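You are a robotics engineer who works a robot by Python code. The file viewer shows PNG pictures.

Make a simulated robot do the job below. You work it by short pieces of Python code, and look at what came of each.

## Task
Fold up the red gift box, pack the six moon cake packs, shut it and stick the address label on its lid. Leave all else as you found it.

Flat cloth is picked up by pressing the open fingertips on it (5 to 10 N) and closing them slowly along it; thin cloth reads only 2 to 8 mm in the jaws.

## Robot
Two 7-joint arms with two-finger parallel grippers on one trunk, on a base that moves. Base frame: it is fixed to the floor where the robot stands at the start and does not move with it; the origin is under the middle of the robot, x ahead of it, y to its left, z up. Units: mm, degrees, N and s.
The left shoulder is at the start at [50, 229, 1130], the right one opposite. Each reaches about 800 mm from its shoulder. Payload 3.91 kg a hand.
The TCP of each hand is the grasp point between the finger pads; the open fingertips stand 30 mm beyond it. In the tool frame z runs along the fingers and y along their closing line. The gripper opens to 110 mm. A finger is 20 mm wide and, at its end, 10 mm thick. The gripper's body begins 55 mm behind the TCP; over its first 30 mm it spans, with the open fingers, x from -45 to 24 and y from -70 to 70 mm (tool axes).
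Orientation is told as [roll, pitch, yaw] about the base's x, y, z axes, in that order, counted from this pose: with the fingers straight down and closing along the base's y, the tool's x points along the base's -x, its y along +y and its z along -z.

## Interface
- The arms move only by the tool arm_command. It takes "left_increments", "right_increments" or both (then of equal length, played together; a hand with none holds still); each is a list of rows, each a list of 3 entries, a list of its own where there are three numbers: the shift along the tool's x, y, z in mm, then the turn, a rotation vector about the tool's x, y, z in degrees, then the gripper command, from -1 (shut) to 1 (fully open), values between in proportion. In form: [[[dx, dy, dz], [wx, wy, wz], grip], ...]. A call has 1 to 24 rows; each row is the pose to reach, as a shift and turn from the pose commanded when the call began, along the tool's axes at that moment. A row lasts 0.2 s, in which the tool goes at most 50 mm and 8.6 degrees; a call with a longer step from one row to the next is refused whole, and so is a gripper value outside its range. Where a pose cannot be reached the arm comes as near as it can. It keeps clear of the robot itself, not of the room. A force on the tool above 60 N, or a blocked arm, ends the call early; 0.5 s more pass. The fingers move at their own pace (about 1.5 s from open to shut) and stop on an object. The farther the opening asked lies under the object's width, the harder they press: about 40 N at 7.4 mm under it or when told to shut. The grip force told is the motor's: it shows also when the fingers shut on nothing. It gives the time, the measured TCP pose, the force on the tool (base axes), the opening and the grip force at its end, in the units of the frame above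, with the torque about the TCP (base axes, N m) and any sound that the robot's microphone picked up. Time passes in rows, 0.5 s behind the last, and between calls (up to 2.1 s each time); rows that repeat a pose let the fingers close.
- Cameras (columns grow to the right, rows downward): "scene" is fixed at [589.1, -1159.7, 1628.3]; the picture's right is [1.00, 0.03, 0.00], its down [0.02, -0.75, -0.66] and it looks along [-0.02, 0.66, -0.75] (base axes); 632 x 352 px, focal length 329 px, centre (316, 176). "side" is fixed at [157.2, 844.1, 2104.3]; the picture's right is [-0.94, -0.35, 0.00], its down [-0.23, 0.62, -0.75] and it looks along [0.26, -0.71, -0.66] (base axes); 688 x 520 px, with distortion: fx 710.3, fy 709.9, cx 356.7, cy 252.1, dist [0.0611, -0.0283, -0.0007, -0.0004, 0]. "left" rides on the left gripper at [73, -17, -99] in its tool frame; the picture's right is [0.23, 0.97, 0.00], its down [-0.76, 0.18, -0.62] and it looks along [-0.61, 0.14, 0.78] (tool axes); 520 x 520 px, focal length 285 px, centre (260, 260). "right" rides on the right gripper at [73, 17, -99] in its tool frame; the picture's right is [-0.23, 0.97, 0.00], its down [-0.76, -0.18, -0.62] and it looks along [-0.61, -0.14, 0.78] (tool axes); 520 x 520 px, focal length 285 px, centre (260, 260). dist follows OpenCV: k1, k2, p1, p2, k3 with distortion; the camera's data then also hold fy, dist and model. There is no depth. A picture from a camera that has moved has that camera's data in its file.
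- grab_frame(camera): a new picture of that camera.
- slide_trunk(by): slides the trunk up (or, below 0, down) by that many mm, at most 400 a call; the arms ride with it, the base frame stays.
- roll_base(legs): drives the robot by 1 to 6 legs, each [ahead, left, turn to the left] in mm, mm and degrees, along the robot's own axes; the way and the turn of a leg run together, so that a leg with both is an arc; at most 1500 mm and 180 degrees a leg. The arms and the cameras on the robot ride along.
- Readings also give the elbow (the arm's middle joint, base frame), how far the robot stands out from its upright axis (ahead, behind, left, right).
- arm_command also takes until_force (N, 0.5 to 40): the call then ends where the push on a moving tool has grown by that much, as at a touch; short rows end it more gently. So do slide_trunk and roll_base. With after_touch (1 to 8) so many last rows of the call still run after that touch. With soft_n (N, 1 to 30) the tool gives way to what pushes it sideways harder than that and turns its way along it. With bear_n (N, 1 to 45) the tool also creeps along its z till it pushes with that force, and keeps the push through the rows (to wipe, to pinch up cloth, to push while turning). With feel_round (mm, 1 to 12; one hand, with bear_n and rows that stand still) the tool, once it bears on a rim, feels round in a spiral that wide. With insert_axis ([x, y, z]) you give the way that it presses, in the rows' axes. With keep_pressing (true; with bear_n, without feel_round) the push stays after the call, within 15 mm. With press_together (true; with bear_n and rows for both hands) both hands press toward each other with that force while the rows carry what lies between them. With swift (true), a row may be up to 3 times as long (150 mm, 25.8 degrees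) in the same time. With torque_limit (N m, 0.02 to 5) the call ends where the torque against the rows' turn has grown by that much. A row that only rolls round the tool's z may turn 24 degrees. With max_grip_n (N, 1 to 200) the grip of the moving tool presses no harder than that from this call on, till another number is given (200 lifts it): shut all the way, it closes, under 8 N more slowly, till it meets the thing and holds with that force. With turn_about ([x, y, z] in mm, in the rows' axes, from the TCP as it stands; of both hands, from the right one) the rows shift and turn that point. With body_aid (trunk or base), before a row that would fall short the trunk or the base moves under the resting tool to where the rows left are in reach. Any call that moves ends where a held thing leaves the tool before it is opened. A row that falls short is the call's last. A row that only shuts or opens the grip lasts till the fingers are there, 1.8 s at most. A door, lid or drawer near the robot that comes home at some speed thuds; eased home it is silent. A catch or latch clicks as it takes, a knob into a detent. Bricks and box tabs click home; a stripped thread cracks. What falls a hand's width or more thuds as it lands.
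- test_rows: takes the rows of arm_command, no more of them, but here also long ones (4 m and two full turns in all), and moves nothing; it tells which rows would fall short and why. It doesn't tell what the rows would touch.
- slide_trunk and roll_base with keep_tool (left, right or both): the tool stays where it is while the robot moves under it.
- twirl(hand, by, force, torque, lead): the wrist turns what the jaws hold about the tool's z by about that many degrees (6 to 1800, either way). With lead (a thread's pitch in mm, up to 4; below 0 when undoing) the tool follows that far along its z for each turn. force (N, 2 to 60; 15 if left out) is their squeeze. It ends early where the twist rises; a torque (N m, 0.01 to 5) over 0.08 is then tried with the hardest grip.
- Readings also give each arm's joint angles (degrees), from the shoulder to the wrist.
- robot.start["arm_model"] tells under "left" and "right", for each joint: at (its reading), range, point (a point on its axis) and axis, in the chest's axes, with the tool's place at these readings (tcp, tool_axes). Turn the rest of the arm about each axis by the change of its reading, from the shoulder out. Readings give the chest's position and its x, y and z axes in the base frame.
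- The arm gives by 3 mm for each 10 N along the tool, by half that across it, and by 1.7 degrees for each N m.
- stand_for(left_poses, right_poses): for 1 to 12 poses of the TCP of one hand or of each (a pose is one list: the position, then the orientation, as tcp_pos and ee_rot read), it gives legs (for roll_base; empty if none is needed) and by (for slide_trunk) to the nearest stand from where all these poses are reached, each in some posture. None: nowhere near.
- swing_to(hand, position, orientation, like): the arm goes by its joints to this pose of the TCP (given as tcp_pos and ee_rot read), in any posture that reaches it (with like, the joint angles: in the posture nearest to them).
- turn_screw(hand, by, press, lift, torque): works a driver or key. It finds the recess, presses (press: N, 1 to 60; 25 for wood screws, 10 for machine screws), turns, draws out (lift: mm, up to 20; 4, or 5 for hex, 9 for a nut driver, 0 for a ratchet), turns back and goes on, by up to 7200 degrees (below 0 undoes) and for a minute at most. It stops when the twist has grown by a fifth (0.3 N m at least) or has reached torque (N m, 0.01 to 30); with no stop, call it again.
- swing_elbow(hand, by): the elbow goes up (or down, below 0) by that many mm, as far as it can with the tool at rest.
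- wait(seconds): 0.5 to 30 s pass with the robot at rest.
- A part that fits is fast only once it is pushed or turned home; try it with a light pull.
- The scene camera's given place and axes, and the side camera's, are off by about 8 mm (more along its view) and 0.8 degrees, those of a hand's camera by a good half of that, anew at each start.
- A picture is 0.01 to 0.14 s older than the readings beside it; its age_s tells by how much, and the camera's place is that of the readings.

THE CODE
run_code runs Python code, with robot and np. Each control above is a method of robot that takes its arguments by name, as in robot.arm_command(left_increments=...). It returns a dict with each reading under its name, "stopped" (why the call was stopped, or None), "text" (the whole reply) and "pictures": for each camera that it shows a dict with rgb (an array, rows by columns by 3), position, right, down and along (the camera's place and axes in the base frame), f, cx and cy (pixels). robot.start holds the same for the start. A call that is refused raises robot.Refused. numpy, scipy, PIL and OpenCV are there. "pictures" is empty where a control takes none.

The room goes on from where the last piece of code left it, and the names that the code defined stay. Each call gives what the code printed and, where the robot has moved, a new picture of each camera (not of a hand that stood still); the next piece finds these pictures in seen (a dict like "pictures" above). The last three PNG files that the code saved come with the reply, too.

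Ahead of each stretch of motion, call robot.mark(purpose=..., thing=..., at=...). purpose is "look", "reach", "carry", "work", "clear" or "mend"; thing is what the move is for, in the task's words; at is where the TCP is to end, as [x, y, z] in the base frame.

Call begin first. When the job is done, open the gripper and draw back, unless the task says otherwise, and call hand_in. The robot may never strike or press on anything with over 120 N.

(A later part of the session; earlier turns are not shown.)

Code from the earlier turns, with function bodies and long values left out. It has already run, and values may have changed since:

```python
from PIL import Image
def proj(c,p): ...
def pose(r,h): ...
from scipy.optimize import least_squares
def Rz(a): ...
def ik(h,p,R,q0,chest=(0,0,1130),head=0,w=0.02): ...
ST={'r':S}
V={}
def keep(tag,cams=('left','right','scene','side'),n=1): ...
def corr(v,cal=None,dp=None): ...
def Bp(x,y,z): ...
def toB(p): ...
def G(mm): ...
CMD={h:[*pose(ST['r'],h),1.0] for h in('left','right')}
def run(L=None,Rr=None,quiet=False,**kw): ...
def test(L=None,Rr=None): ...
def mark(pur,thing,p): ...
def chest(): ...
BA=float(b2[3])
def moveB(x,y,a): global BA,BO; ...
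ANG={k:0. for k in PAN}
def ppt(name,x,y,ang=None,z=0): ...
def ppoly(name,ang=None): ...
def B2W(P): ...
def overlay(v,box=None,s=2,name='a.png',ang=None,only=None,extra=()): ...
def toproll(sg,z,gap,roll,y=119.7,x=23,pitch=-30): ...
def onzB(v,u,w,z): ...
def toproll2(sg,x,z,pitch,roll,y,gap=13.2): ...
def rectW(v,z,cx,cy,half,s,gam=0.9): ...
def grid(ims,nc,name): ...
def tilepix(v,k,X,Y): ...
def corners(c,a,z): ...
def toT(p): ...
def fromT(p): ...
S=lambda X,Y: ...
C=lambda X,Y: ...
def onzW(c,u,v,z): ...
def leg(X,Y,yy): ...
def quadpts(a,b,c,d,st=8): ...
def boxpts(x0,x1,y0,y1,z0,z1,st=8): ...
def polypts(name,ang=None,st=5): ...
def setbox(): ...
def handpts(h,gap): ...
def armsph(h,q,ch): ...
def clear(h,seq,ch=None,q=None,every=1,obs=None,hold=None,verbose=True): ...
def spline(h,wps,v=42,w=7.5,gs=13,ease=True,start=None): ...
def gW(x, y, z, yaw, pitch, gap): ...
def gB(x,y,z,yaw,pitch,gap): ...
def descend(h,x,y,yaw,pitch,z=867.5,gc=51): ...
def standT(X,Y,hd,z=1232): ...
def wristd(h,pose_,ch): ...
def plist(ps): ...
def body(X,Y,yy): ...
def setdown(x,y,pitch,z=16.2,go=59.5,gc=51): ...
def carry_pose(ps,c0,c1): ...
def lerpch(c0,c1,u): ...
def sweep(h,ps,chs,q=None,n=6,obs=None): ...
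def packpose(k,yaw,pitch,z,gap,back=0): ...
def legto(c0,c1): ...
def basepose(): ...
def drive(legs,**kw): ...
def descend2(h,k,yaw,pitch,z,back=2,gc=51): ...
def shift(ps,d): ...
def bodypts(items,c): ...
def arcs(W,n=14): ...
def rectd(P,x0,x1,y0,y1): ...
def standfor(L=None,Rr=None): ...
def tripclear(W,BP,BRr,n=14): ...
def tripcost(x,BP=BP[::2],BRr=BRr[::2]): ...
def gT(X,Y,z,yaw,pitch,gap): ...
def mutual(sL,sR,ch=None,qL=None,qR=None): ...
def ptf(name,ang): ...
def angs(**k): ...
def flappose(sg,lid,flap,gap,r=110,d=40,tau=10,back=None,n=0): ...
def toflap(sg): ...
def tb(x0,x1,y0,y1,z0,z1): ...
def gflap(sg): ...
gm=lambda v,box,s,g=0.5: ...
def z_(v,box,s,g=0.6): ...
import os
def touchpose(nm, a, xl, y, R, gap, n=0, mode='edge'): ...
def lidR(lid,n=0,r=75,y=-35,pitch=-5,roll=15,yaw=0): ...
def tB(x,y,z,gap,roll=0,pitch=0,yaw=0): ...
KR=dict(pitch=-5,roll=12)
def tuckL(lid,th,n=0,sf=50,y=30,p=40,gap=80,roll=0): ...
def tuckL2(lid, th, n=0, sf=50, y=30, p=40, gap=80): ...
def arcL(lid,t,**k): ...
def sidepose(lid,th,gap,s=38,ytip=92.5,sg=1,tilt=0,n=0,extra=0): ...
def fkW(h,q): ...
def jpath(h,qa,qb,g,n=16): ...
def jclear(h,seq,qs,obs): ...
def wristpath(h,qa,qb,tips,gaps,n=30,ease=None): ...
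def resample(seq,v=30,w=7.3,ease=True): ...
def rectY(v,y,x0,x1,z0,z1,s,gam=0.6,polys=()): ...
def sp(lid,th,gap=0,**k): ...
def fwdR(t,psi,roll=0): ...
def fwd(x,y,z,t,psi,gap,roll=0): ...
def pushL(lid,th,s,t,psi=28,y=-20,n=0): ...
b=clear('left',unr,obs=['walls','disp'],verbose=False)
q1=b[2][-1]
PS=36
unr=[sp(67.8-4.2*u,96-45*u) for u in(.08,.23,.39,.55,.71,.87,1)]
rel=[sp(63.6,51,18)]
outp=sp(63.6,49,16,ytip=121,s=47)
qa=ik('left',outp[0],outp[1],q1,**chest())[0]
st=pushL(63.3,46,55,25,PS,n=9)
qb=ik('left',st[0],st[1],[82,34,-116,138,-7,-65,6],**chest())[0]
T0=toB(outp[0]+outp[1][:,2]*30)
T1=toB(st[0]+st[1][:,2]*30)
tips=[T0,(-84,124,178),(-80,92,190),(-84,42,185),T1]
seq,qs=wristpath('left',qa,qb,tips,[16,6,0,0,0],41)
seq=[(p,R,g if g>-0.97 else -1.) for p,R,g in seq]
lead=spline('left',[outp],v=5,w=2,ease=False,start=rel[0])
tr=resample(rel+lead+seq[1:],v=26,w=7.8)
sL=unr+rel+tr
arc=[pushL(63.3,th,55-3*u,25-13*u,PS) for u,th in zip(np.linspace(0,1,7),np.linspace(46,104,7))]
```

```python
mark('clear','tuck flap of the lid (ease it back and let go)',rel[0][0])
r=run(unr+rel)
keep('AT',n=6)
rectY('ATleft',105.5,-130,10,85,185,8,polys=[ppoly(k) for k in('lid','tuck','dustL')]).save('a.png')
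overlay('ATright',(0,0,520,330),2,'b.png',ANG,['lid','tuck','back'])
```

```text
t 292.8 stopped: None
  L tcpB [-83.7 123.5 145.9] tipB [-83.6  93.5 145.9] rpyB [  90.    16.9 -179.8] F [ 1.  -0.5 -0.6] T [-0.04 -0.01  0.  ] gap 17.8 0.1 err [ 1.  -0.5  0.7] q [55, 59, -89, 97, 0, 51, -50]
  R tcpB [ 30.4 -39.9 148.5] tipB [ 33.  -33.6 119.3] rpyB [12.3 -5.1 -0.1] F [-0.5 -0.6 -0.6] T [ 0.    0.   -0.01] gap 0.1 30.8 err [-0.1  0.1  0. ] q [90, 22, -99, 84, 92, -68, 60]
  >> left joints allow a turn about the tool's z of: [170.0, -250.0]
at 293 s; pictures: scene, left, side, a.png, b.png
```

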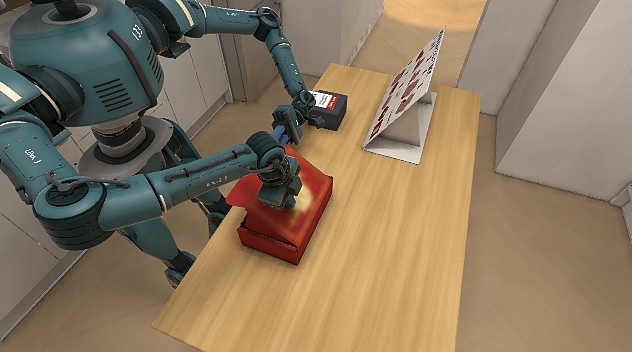

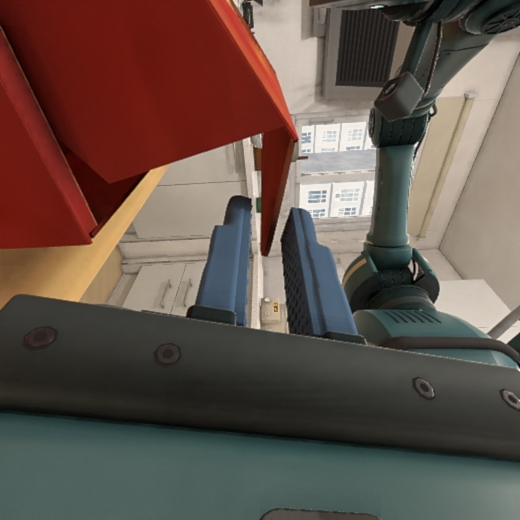

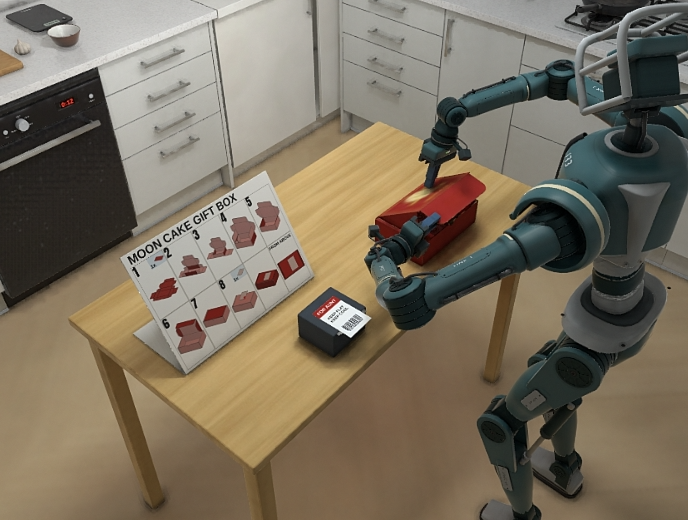

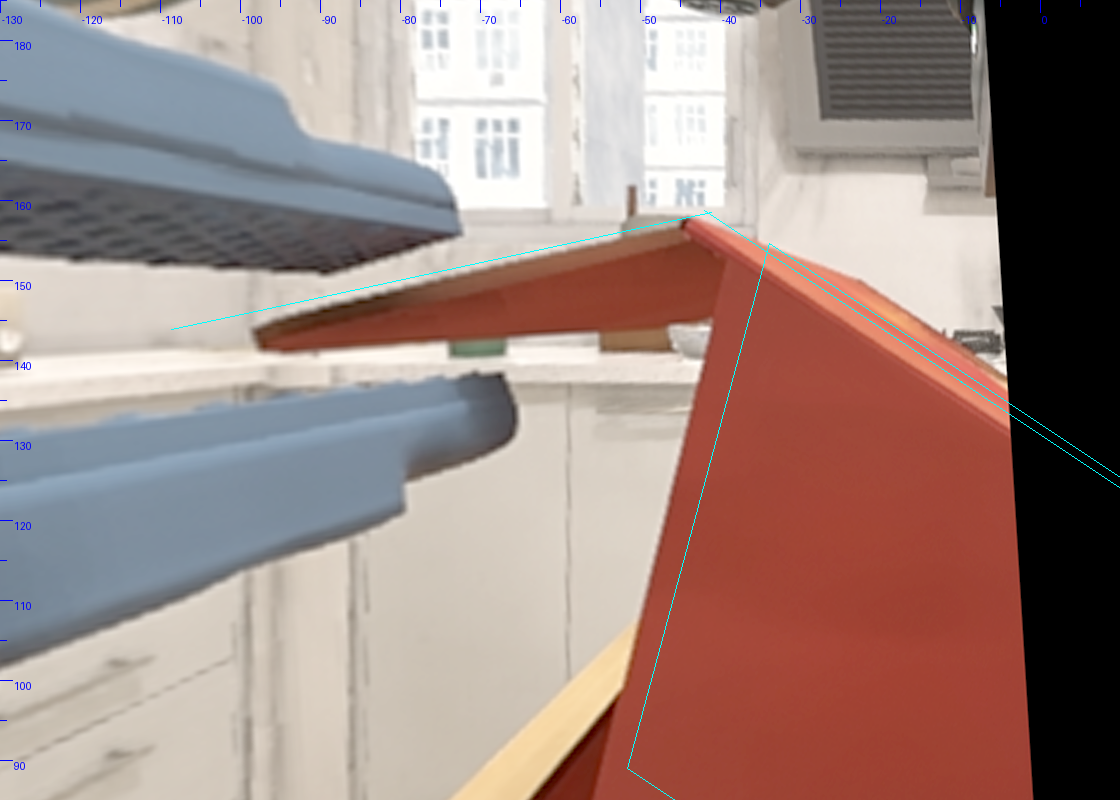

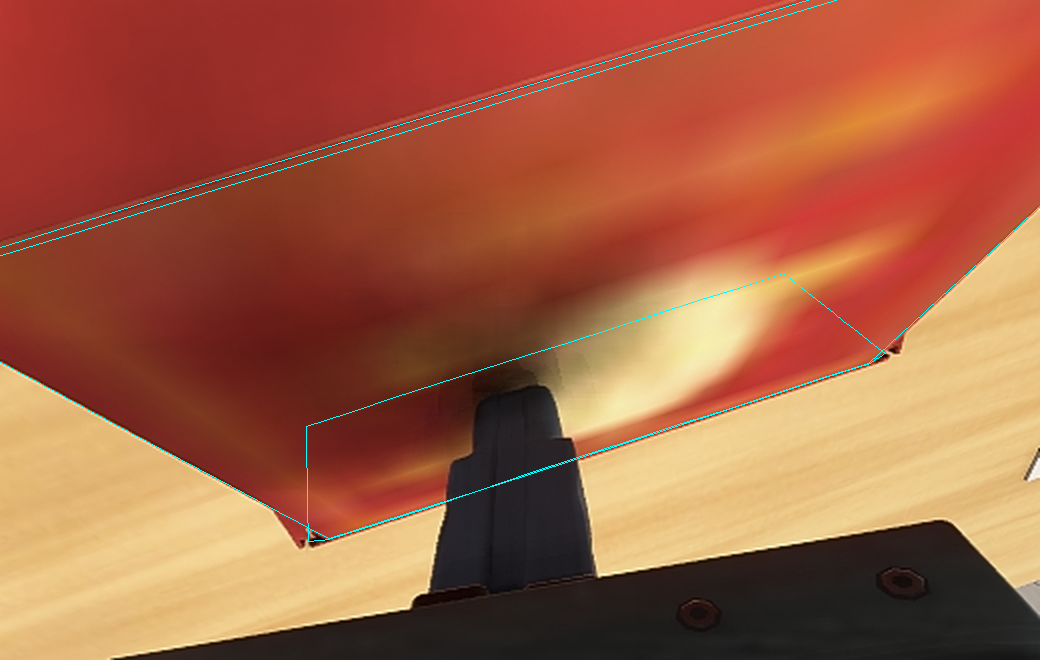

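```python
def pL(th,lid=63.5,**k):
    u=(th-47)/57; a=dict(s=55-3*u,t=25-13*u,psi=PS); a.update(k); return pushL(lid,th,**a)
mark('reach','tuck flap of the lid',tr[-1][0])
r=run(tr,quiet=True)
assert not r['stopped']
s=[pL(47,n=2)]+[pL(t) for t in(52,60,68,75,80)]
mark('work','tuck flap of the lid (push it in)',s[-1][0])
r=run(s)
keep('AU',n=6)
A=angs(lid=63.5,tuck=80)
overlay('AUleft',(0,0,520,330),2,'a.png',A,['lid','tuck','front','dustL','outL'])
overlay('AUright',(0,0,520,330),2,'b.png',A,['lid','tuck','back','front'])
```

```text
t 297.5 stopped: None
  L tcpB [-107.1   -2.4  138.6] tipB [-84.1 -19.3 129.3] rpyB [  72.    -0.  -126.3] F [-2.3  0.1  0.9] T [-0.03  0.02 -0.03] gap 0.1 30.2 err [-0.9  0.8  0.7] q [62, 36, -107, 131, -24, -64, 1]
  R tcpB [ 30.2 -40.  148.5] tipB [ 32.9 -33.6 119.3] rpyB [12.3 -5.2 -0.2] F [0.1 0.5 0.1] T [-0.02  0.02 -0.02] gap 0.1 31.0 err [-0.3 -0.   0. ] q [90, 22, -99, 84, 92, -68, 60]
  >> left joints allow a turn about the tool's z of: [220.0, -240.0]
at 297 s; pictures: scene, left, side, a.png, b.png
```

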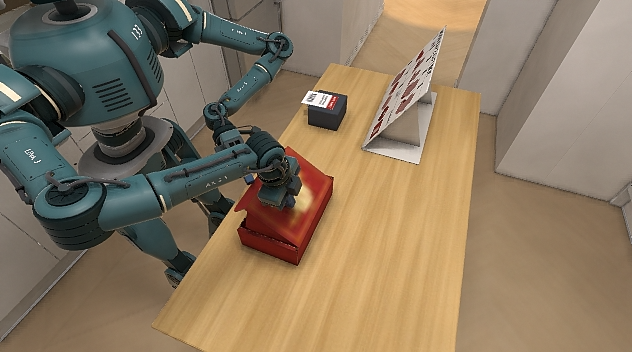

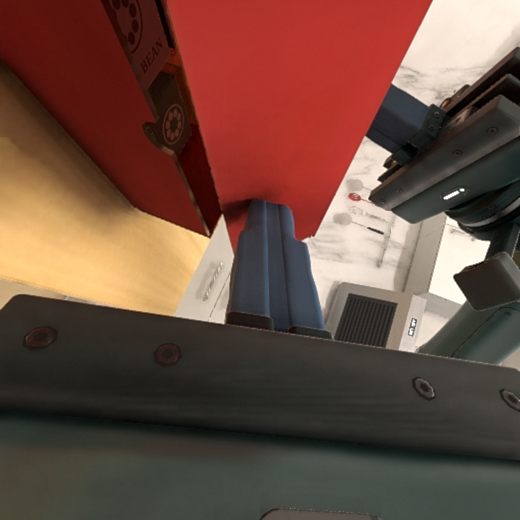

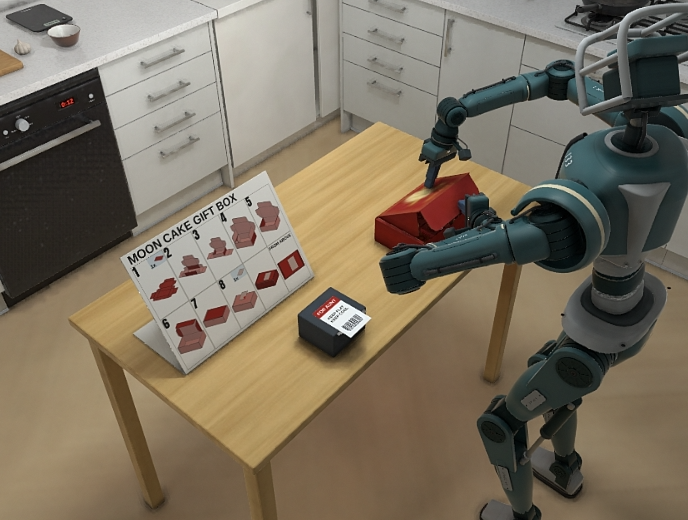

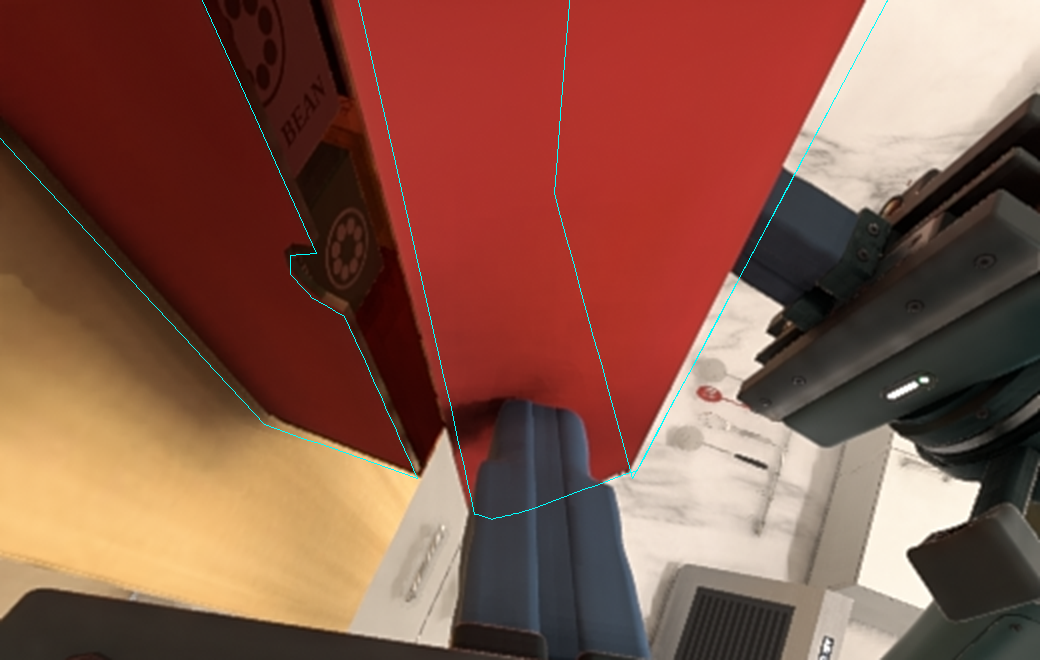

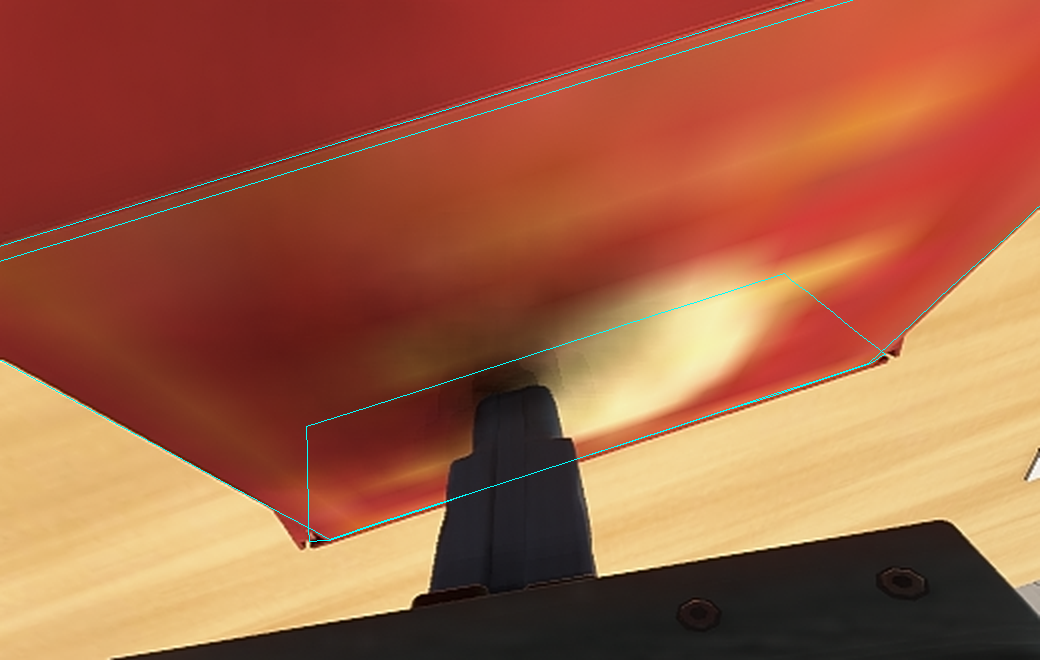

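```python
offR=CMD['right'][0]-lidR(63.5,**KR)[0]; print((Rz(-BA)@offR).round(1))
def rR(lid,n=0): return shift(lidR(lid,n=n,**KR),offR)
seqs=[(63.8,84),(64.4,90),(65,96),(65.8,101),(66.5,104)]
sL=[pL(t,l,s=53-1.5*(t-80)/24) for l,t in seqs]; sR=[rR(l,-0.5) for l,t in seqs]
mutual(sL,sR)
mark('work','tuck flap of the lid (push it in behind the front wall)',sL[-1][0])
r=run(sL,sR)
keep('AV',n=8)
A=angs(lid=66.5,tuck=104)
overlay('AVleft',(0,0,520,330),2,'a.png',A,['lid','tuck','front','outR'])
overlay('AVright',(0,0,520,330),2,'b.png',A,['lid','tuck','back','front'])
overlay('AVscene',(215,180,285,260),12,'c.png',A,['lid','tuck','front','outR'])
```

```text
[-2.   1.2  0.6]
mutual [74, 74, 74, 74, 74]
t 298.9 stopped: None
  L tcpB [-92.1  -2.7 117.4] tipB [-68.5 -20.1 110.9] rpyB [  77.4   -0.1 -126.3] F [-4.6  1.3 -0.2] T [-0.02  0.02  0.  ] gap 0.1 29.6 err [-2.2  0.   0.2] q [58, 37, -107, 124, -36, -59, 8]
  R tcpB [ 30.2 -39.3 145.1] tipB [ 32.8 -33.2 115.8] rpyB [11.7 -5.1  0. ] F [3.  0.9 2. ] T [ 0.02 -0.1  -0.01] gap 0.1 30.6 err [2.1 0.7 0.3] q [90, 22, -99, 84, 92, -68, 61]
  >> left joints allow a turn about the tool's z of: [210.0, -260.0] | right joints allow a turn about the tool's z of: [110.0, -230.0]
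at 299 s; pictures: scene, right, left, side, a.png, b.png, c.png
```

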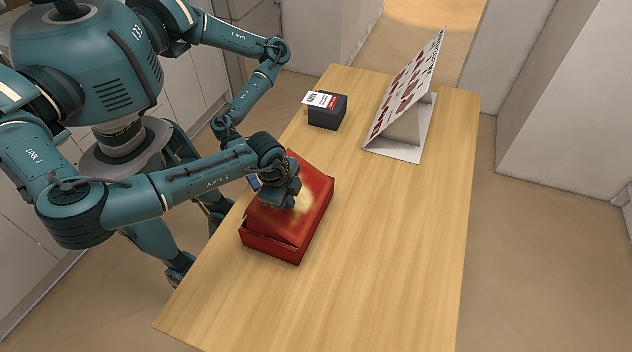

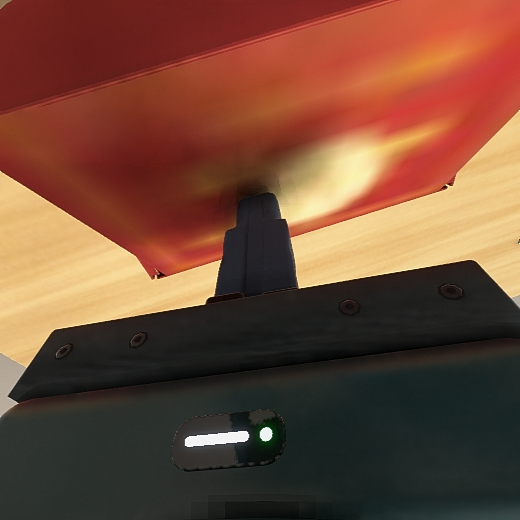

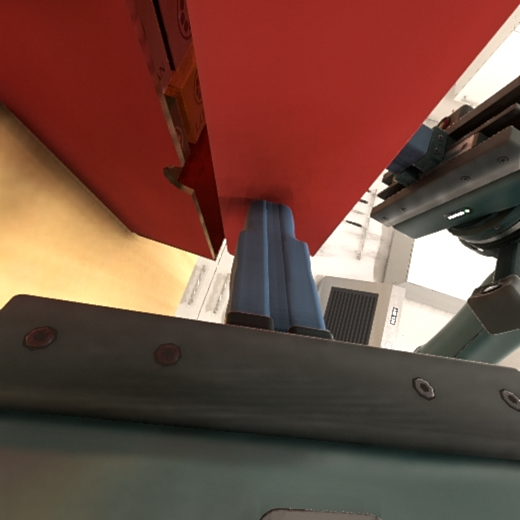

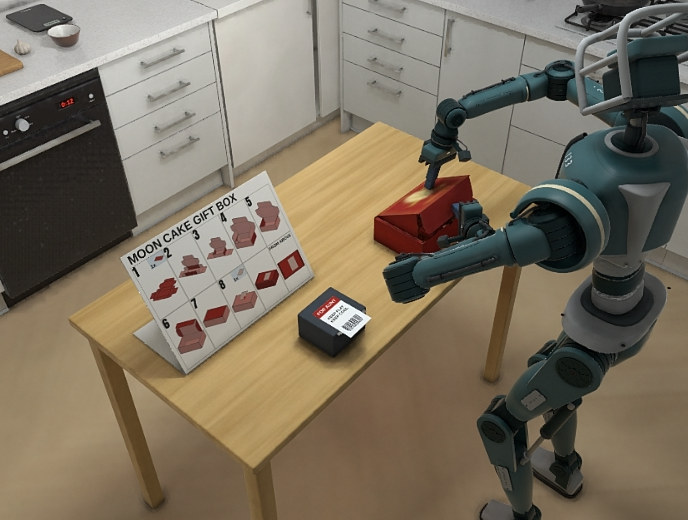

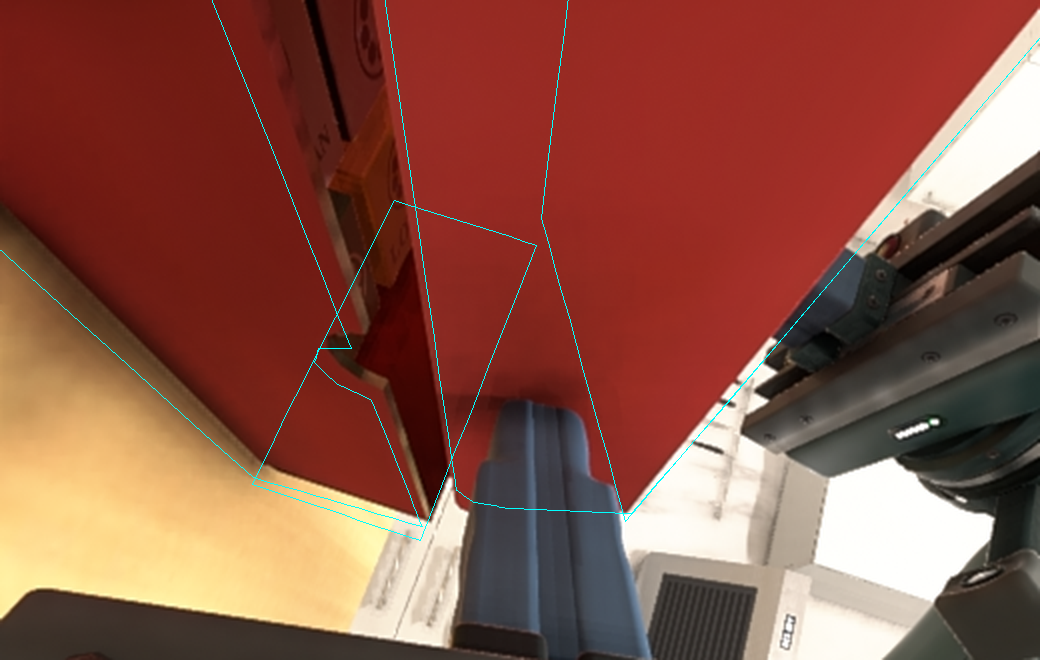

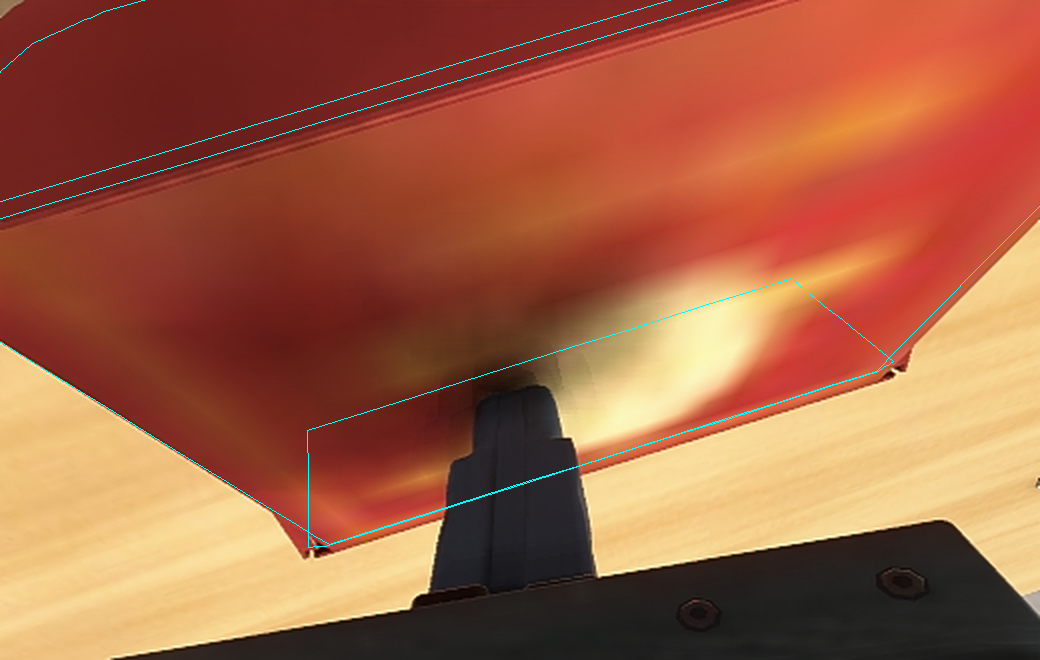

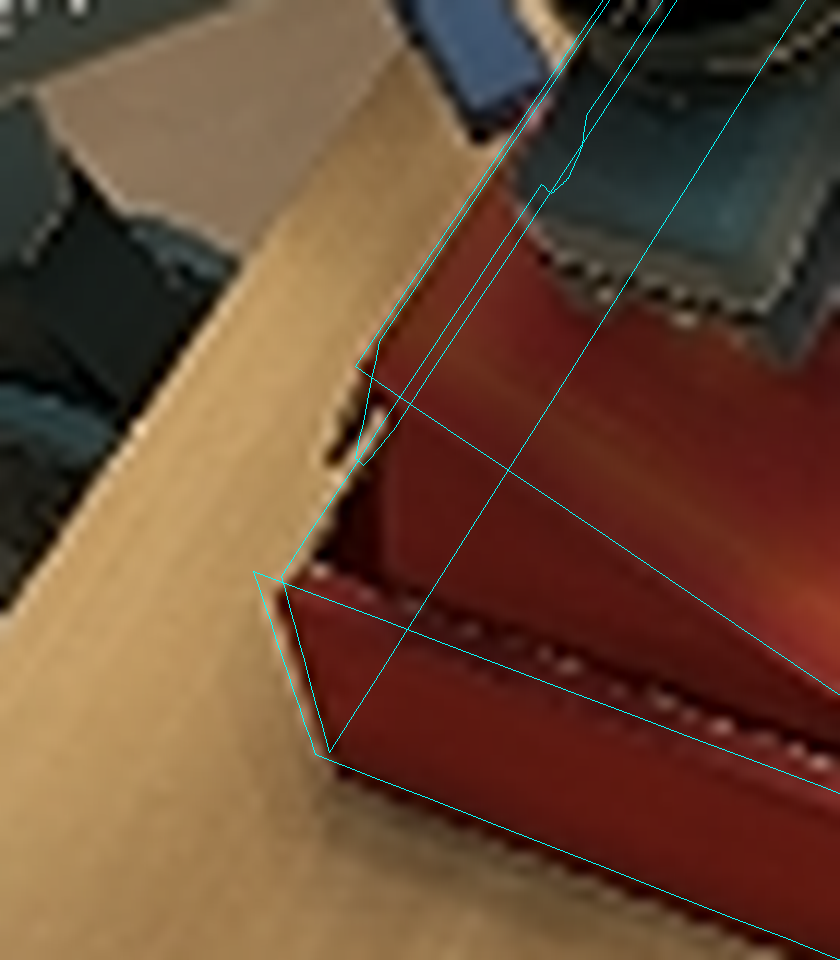

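```python
keep('AV',n=10)
z_('AVleft',(90,0,330,290),5,0.55).save('a.png')
z_('AVright',(0,0,260,300),4,0.6).save('b.png')
print(toB(corr(V['AVleft'])['position']),toB(corr(V['AVright'])['position']))
```

```text
[-125.25985333  109.57730747  117.85078081] [-52.94676165 -43.5224616  244.11213119]
at 299 s; pictures: a.png, b.png
```

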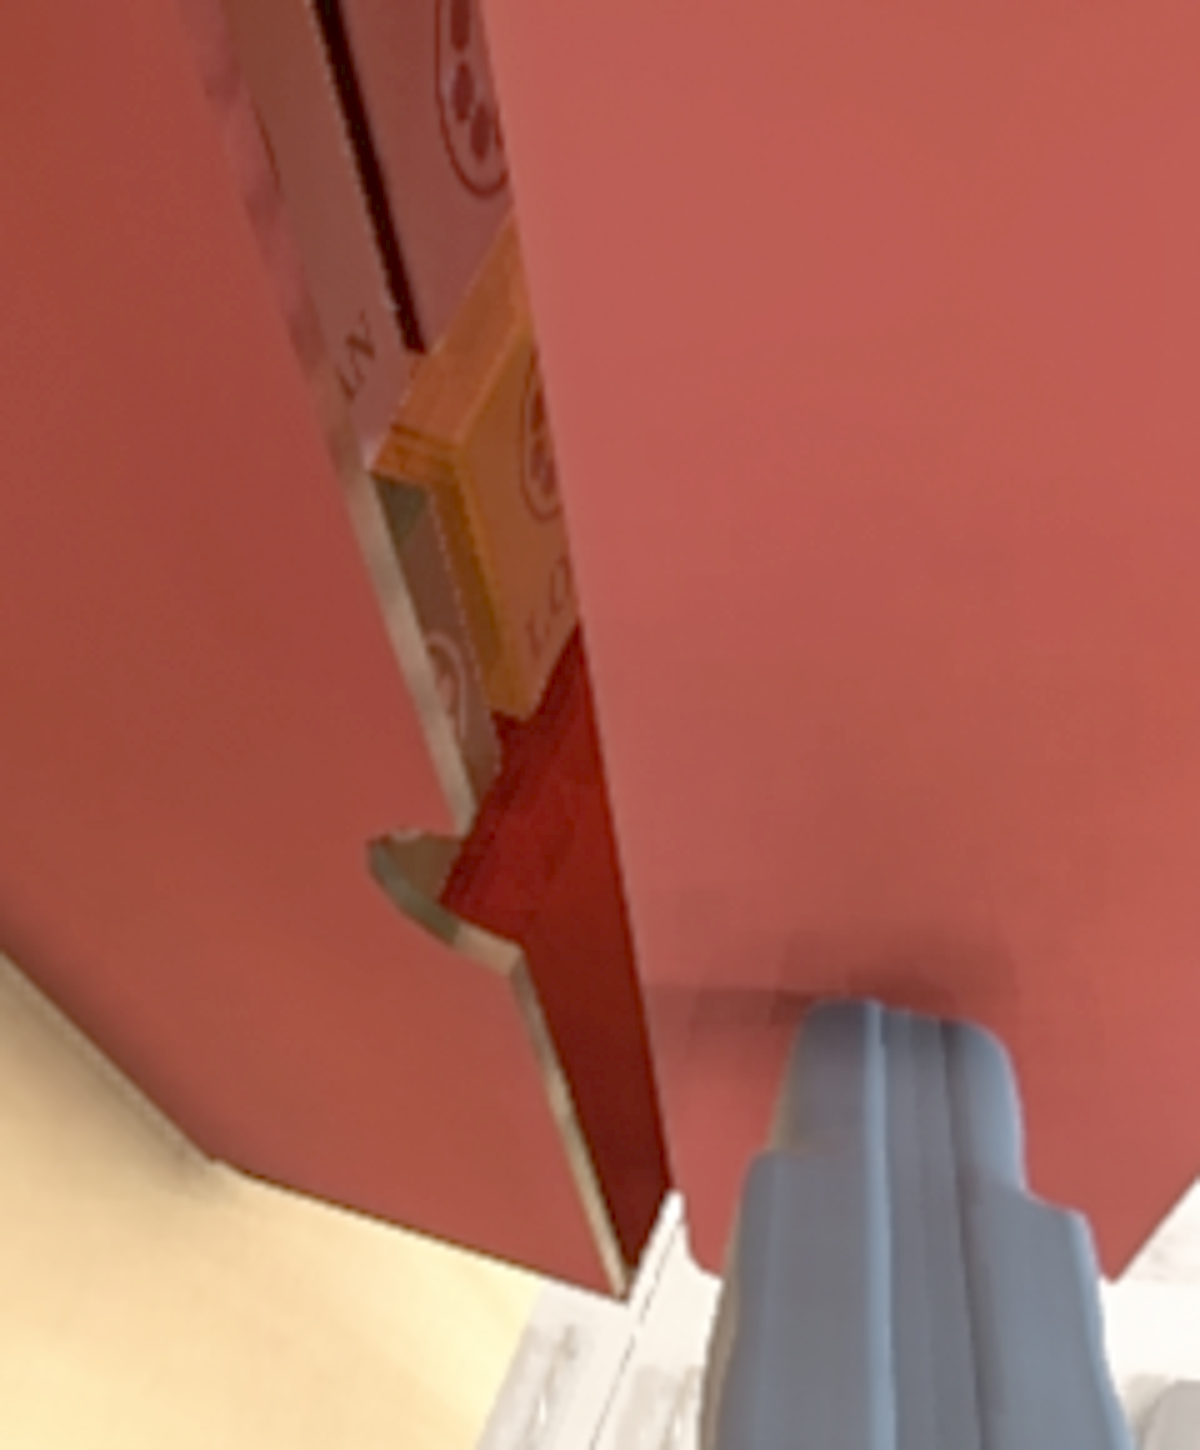

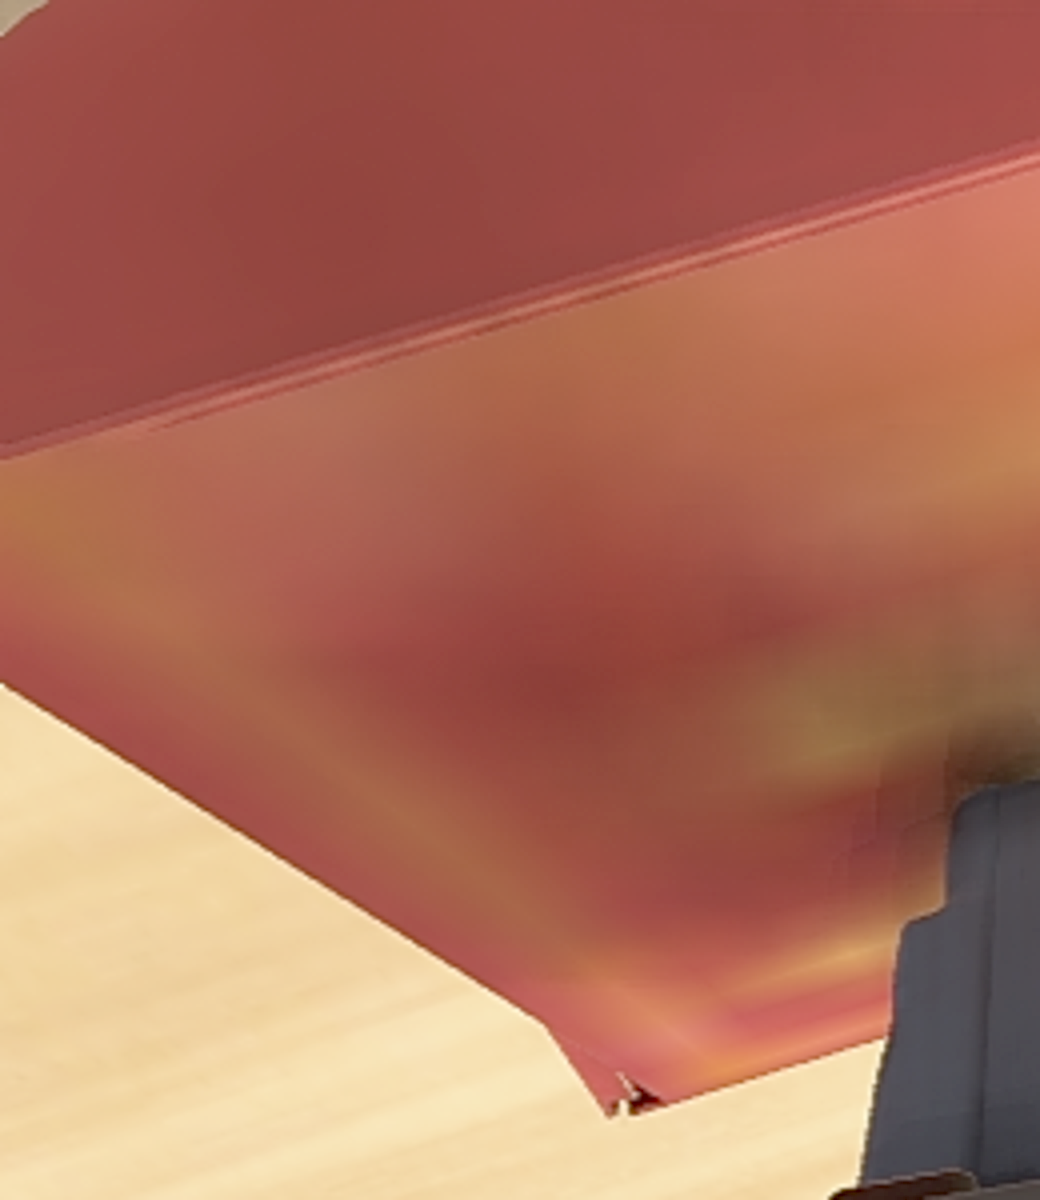

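```python
def linefit(items,free,ang=None,sigc=1.2,pri={}):
    # items: (view,panel,(x,y,z),(x,y,z) or None,[(u,v),...],sigma)
    ang=dict(ang or ANG); hv=sorted({i[0] for i in items})
    def un(x): a=dict(ang); a.update(zip(free,x[3:3+len(free)])); return a
    def W(x,a,pn,p): return B2W(Rz(x[2])@ppt(pn,p[0],p[1],a,p[2])+[x[0],x[1],0])
    def f(x):
        a=un(x); dp=dict(zip(hv,x[3+len(free):].reshape(-1,3))); res=[]
        for v,pn,p,q,uv,sg in items:
            c=corr(V[v],None,dp[v]) if 'tool' in V[v] else corr(V[v]); A=proj(c,W(x,a,pn,p))[0]
            if q is None: res+=list((A-uv[0])/sg); continue
            B=proj(c,W(x,a,pn,q))[0]; d=(B-A)/np.linalg.norm(B-A); nn=np.array([-d[1],d[0]])
            res+=[(np.array(u)-A)@nn/sg for u in uv]
        for v in hv: res+=list(dp[v]/sigc)
        for k,(m,s_) in pri.items(): res.append((a[k]-m)/s_)
        return np.array(res)
    s=least_squares(f,np.r_[0,0,0,[ang[k] for k in free],np.zeros(3*len(hv))],loss='soft_l1'); sd=np.sqrt(np.diag(np.linalg.pinv(s.jac.T@s.jac)))
    print('pose',s.x[:3].round(1),sd[:3].round(1),{k:(round(float(s.x[3+i]),1),round(float(sd[3+i]),1)) for i,k in enumerate(free)},'cam',s.x[3+len(free):].round(1)); print('res',s.fun.round(1))
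    return s.x,un(s.x)
L5=lambda *p:[(90+x/5,y/5) for x,y in p]; R4=lambda *p:[(x/4,y/4) for x,y in p]
items=[('AVleft','front',(-151.7,60,-2.2),(-151.7,-120,-2.2),L5((183,0),(345,480),(455,820),(512,975),(618,1292)),1),
('AVleft','front',(-151.7,60,0),(-151.7,-120,0),L5((228,0),(372,472),(472,812),(524,950),(627,1275)),1),
('AVleft','front',(-151.7,-10.5,0),None,L5((524,948)),1.5),('AVleft','front',(-151.7,10.5,-2.2),None,L5((458,835)),2),
('AVleft','outR',(-79.4,-197.3,-2.2),None,L5((627,1302)),1.5),('AVleft','outR',(-79.4,-122.7,-2.2),None,L5((215,1160)),1.5),
('AVleft','tuck',(377,60,-2.2),(377,-87,-2.2),L5((483,0),(580,622),(672,1190)),.7),
('AVleft','tuck',(308,60,-2.2),(308,-105,-2.2),L5((1200,1178),(1113,1280))+[(517.5,4)],1),
('AVleft','lid',(308,-112,-2.2),None,L5((1113,1282)),2),
('AVright','lid',(308.5,60,-2.2),(308.5,-105,-2.2),R4((1040,158),(200,410)),1),
('AVright','lid',(300,-112,-2.2),(160,-112,-2.2),R4((0,683),(545,1023)),1),
('AVright','lid',(153,-112,-1.8),(153,100,-1.8),R4((665,1105),(885,1040))+[(440,189.5)],1),
('AVright','outR',(79.4,-197.3,-2.2),None,R4((610,1118)),1.5),('AVright','outL',(79.4,197.3,-2.2),None,[(453,185)],1.5),
('AVright','tuck',(371,-100,-2.2),(377,-87,-2.2),R4((25,15)),2)]
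x,A=linefit(items,['back','lid','tuck','front'],angs(lid=66.5,tuck=100))
def gapinfo(A):
    h=ppt('lid',153.5,0,A,-1.1); tp=ppt('tuck',377,0,A,-2.2); w=ppt('front',-151.7,20,A,0)
    print('hinge',h.round(1),'crease',ppt('lid',308,0,A,-1.1).round(1),'tip',tp.round(1),'wall',w.round(1),'margin',round(np.hypot(*(w-h)[[0,2]])-np.hypot(*(tp-h)[[0,2]]),1),'phi',180-A['back']-A['lid'])
gapinfo(A)
```

```text
pose [11.1 -1.1 -0.2] [1.4 2.2 0.1] {'back': (87.5, 0.8), 'lid': (63.1, 0.9), 'tuck': (97.3, 0.6), 'front': (89.3, 0.8)} cam [-0.   1.8  0.1  0.  -1.8  1.6]
res [ 0.5  0.3  1.   0.1  0.1 -1.6 -0.6  0.7 -0.9 -1.  -0.9 -0.6  0.6 -0.4
  0.  -0.7  0.7  0.1 -0.7  0.6  0.8 -0.2  0.4  0.4  0.3 -0.2 -0.  -0.3
  0.4 -1.3 -1.5 -0.4 -1.8 -0.2 -0.7 -1.5 -0.5 -0.  -0.   1.5  0.   0.
 -1.5  1.4]
hinge [81.3  0.  74.3] crease [-53.4   0.  150.1] tip [-80.3   0.   86.5] wall [-77.8  20.   72.6] margin -2.9 phi 29.350137430137522
at 299 s; pictures: none, as the robot has not moved
```

```python
ANG.update(A); moveB(*x[:3]); setbox()
def ptip(h): return toB(CMD[h][0]+CMD[h][1][:,2]*30)
def dmove(h,pn,pt,A0,A1,extra=(0,0,0)):
    d=ppt(pn,pt[0],pt[1],A1,-2.2)-ppt(pn,pt[0],pt[1],A0,-2.2)+np.array(extra,float); return shift(tuple(CMD[h]),Rz(BA)@d)
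# where the fingertips are on the panels
for h,pn in(('left','tuck'),('right','lid')):
    p,R=pose(ST['r'],h); Rp,t=ptf(pn,ANG); print(h,(Rp.T@(toB(p+R[:,2]*30)-t)).round(1))
A0=dict(ANG)
sL=[dmove('left','tuck',(360,0),A0,angs(lid=A0['lid']+.6*u,tuck=A0['tuck']+7.2*u),(1.2*u,0,0)) for u in(.35,.7,1)]
sR=[dmove('right','lid',(228,0),A0,angs(lid=A0['lid']+1.0*u)) for u in(.35,.7,1)]
print(toB(sL[-1][0])-toB(CMD['left'][0]),toB(sR[-1][0])-toB(CMD['right'][0]))
mark('work','tuck flap of the lid (push it in behind the front wall)',sL[-1][0])
r=run(sL,sR)
keep('AW',n=10)
z_('AWleft',(90,0,330,290),5,0.55).save('a.png')
z_('AWright',(0,0,260,300),4,0.6).save('b.png')
overlay('AWleft',(0,0,520,330),2,'c.png',angs(lid=A0['lid']+.6,tuck=A0['tuck']+7.2),['lid','tuck','front','outR'])
```

```text
box [ 502.2 -647.2  853. ] -20.57
left [354.2 -19.2 -10.7]
right [225.7 -32.1  -8.1]
[ 7.09038098  0.         -3.75725671] [-0.64421443 -0.         -1.1296089 ]
t 299.9 stopped: None
  L tcpB [-95.6  -2.6 112. ] tipB [-72.  -19.9 105.5] rpyB [  77.4   -0.1 -126.2] F [-4.9 -0.3  0.1] T [-0.01  0.03 -0.04] gap 0.1 29.5 err [-1.7 -0.6 -1.5] q [58, 36, -107, 123, -36, -58, 8]
  R tcpB [ 18.8 -38.2 143.9] tipB [ 21.4 -32.1 114.6] rpyB [11.7 -5.1  0.2] F [3.1 0.4 2.7] T [ 0.01 -0.04  0.01] gap 0.1 31.1 err [2.3 0.7 0.3] q [90, 22, -99, 84, 92, -68, 61]
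  >> left joints allow a turn about the tool's z of: [210.0, -260.0] | right joints allow a turn about the tool's z of: [110.0, -230.0]
at 300 s; pictures: scene, left, side, a.png, b.png, c.png
```

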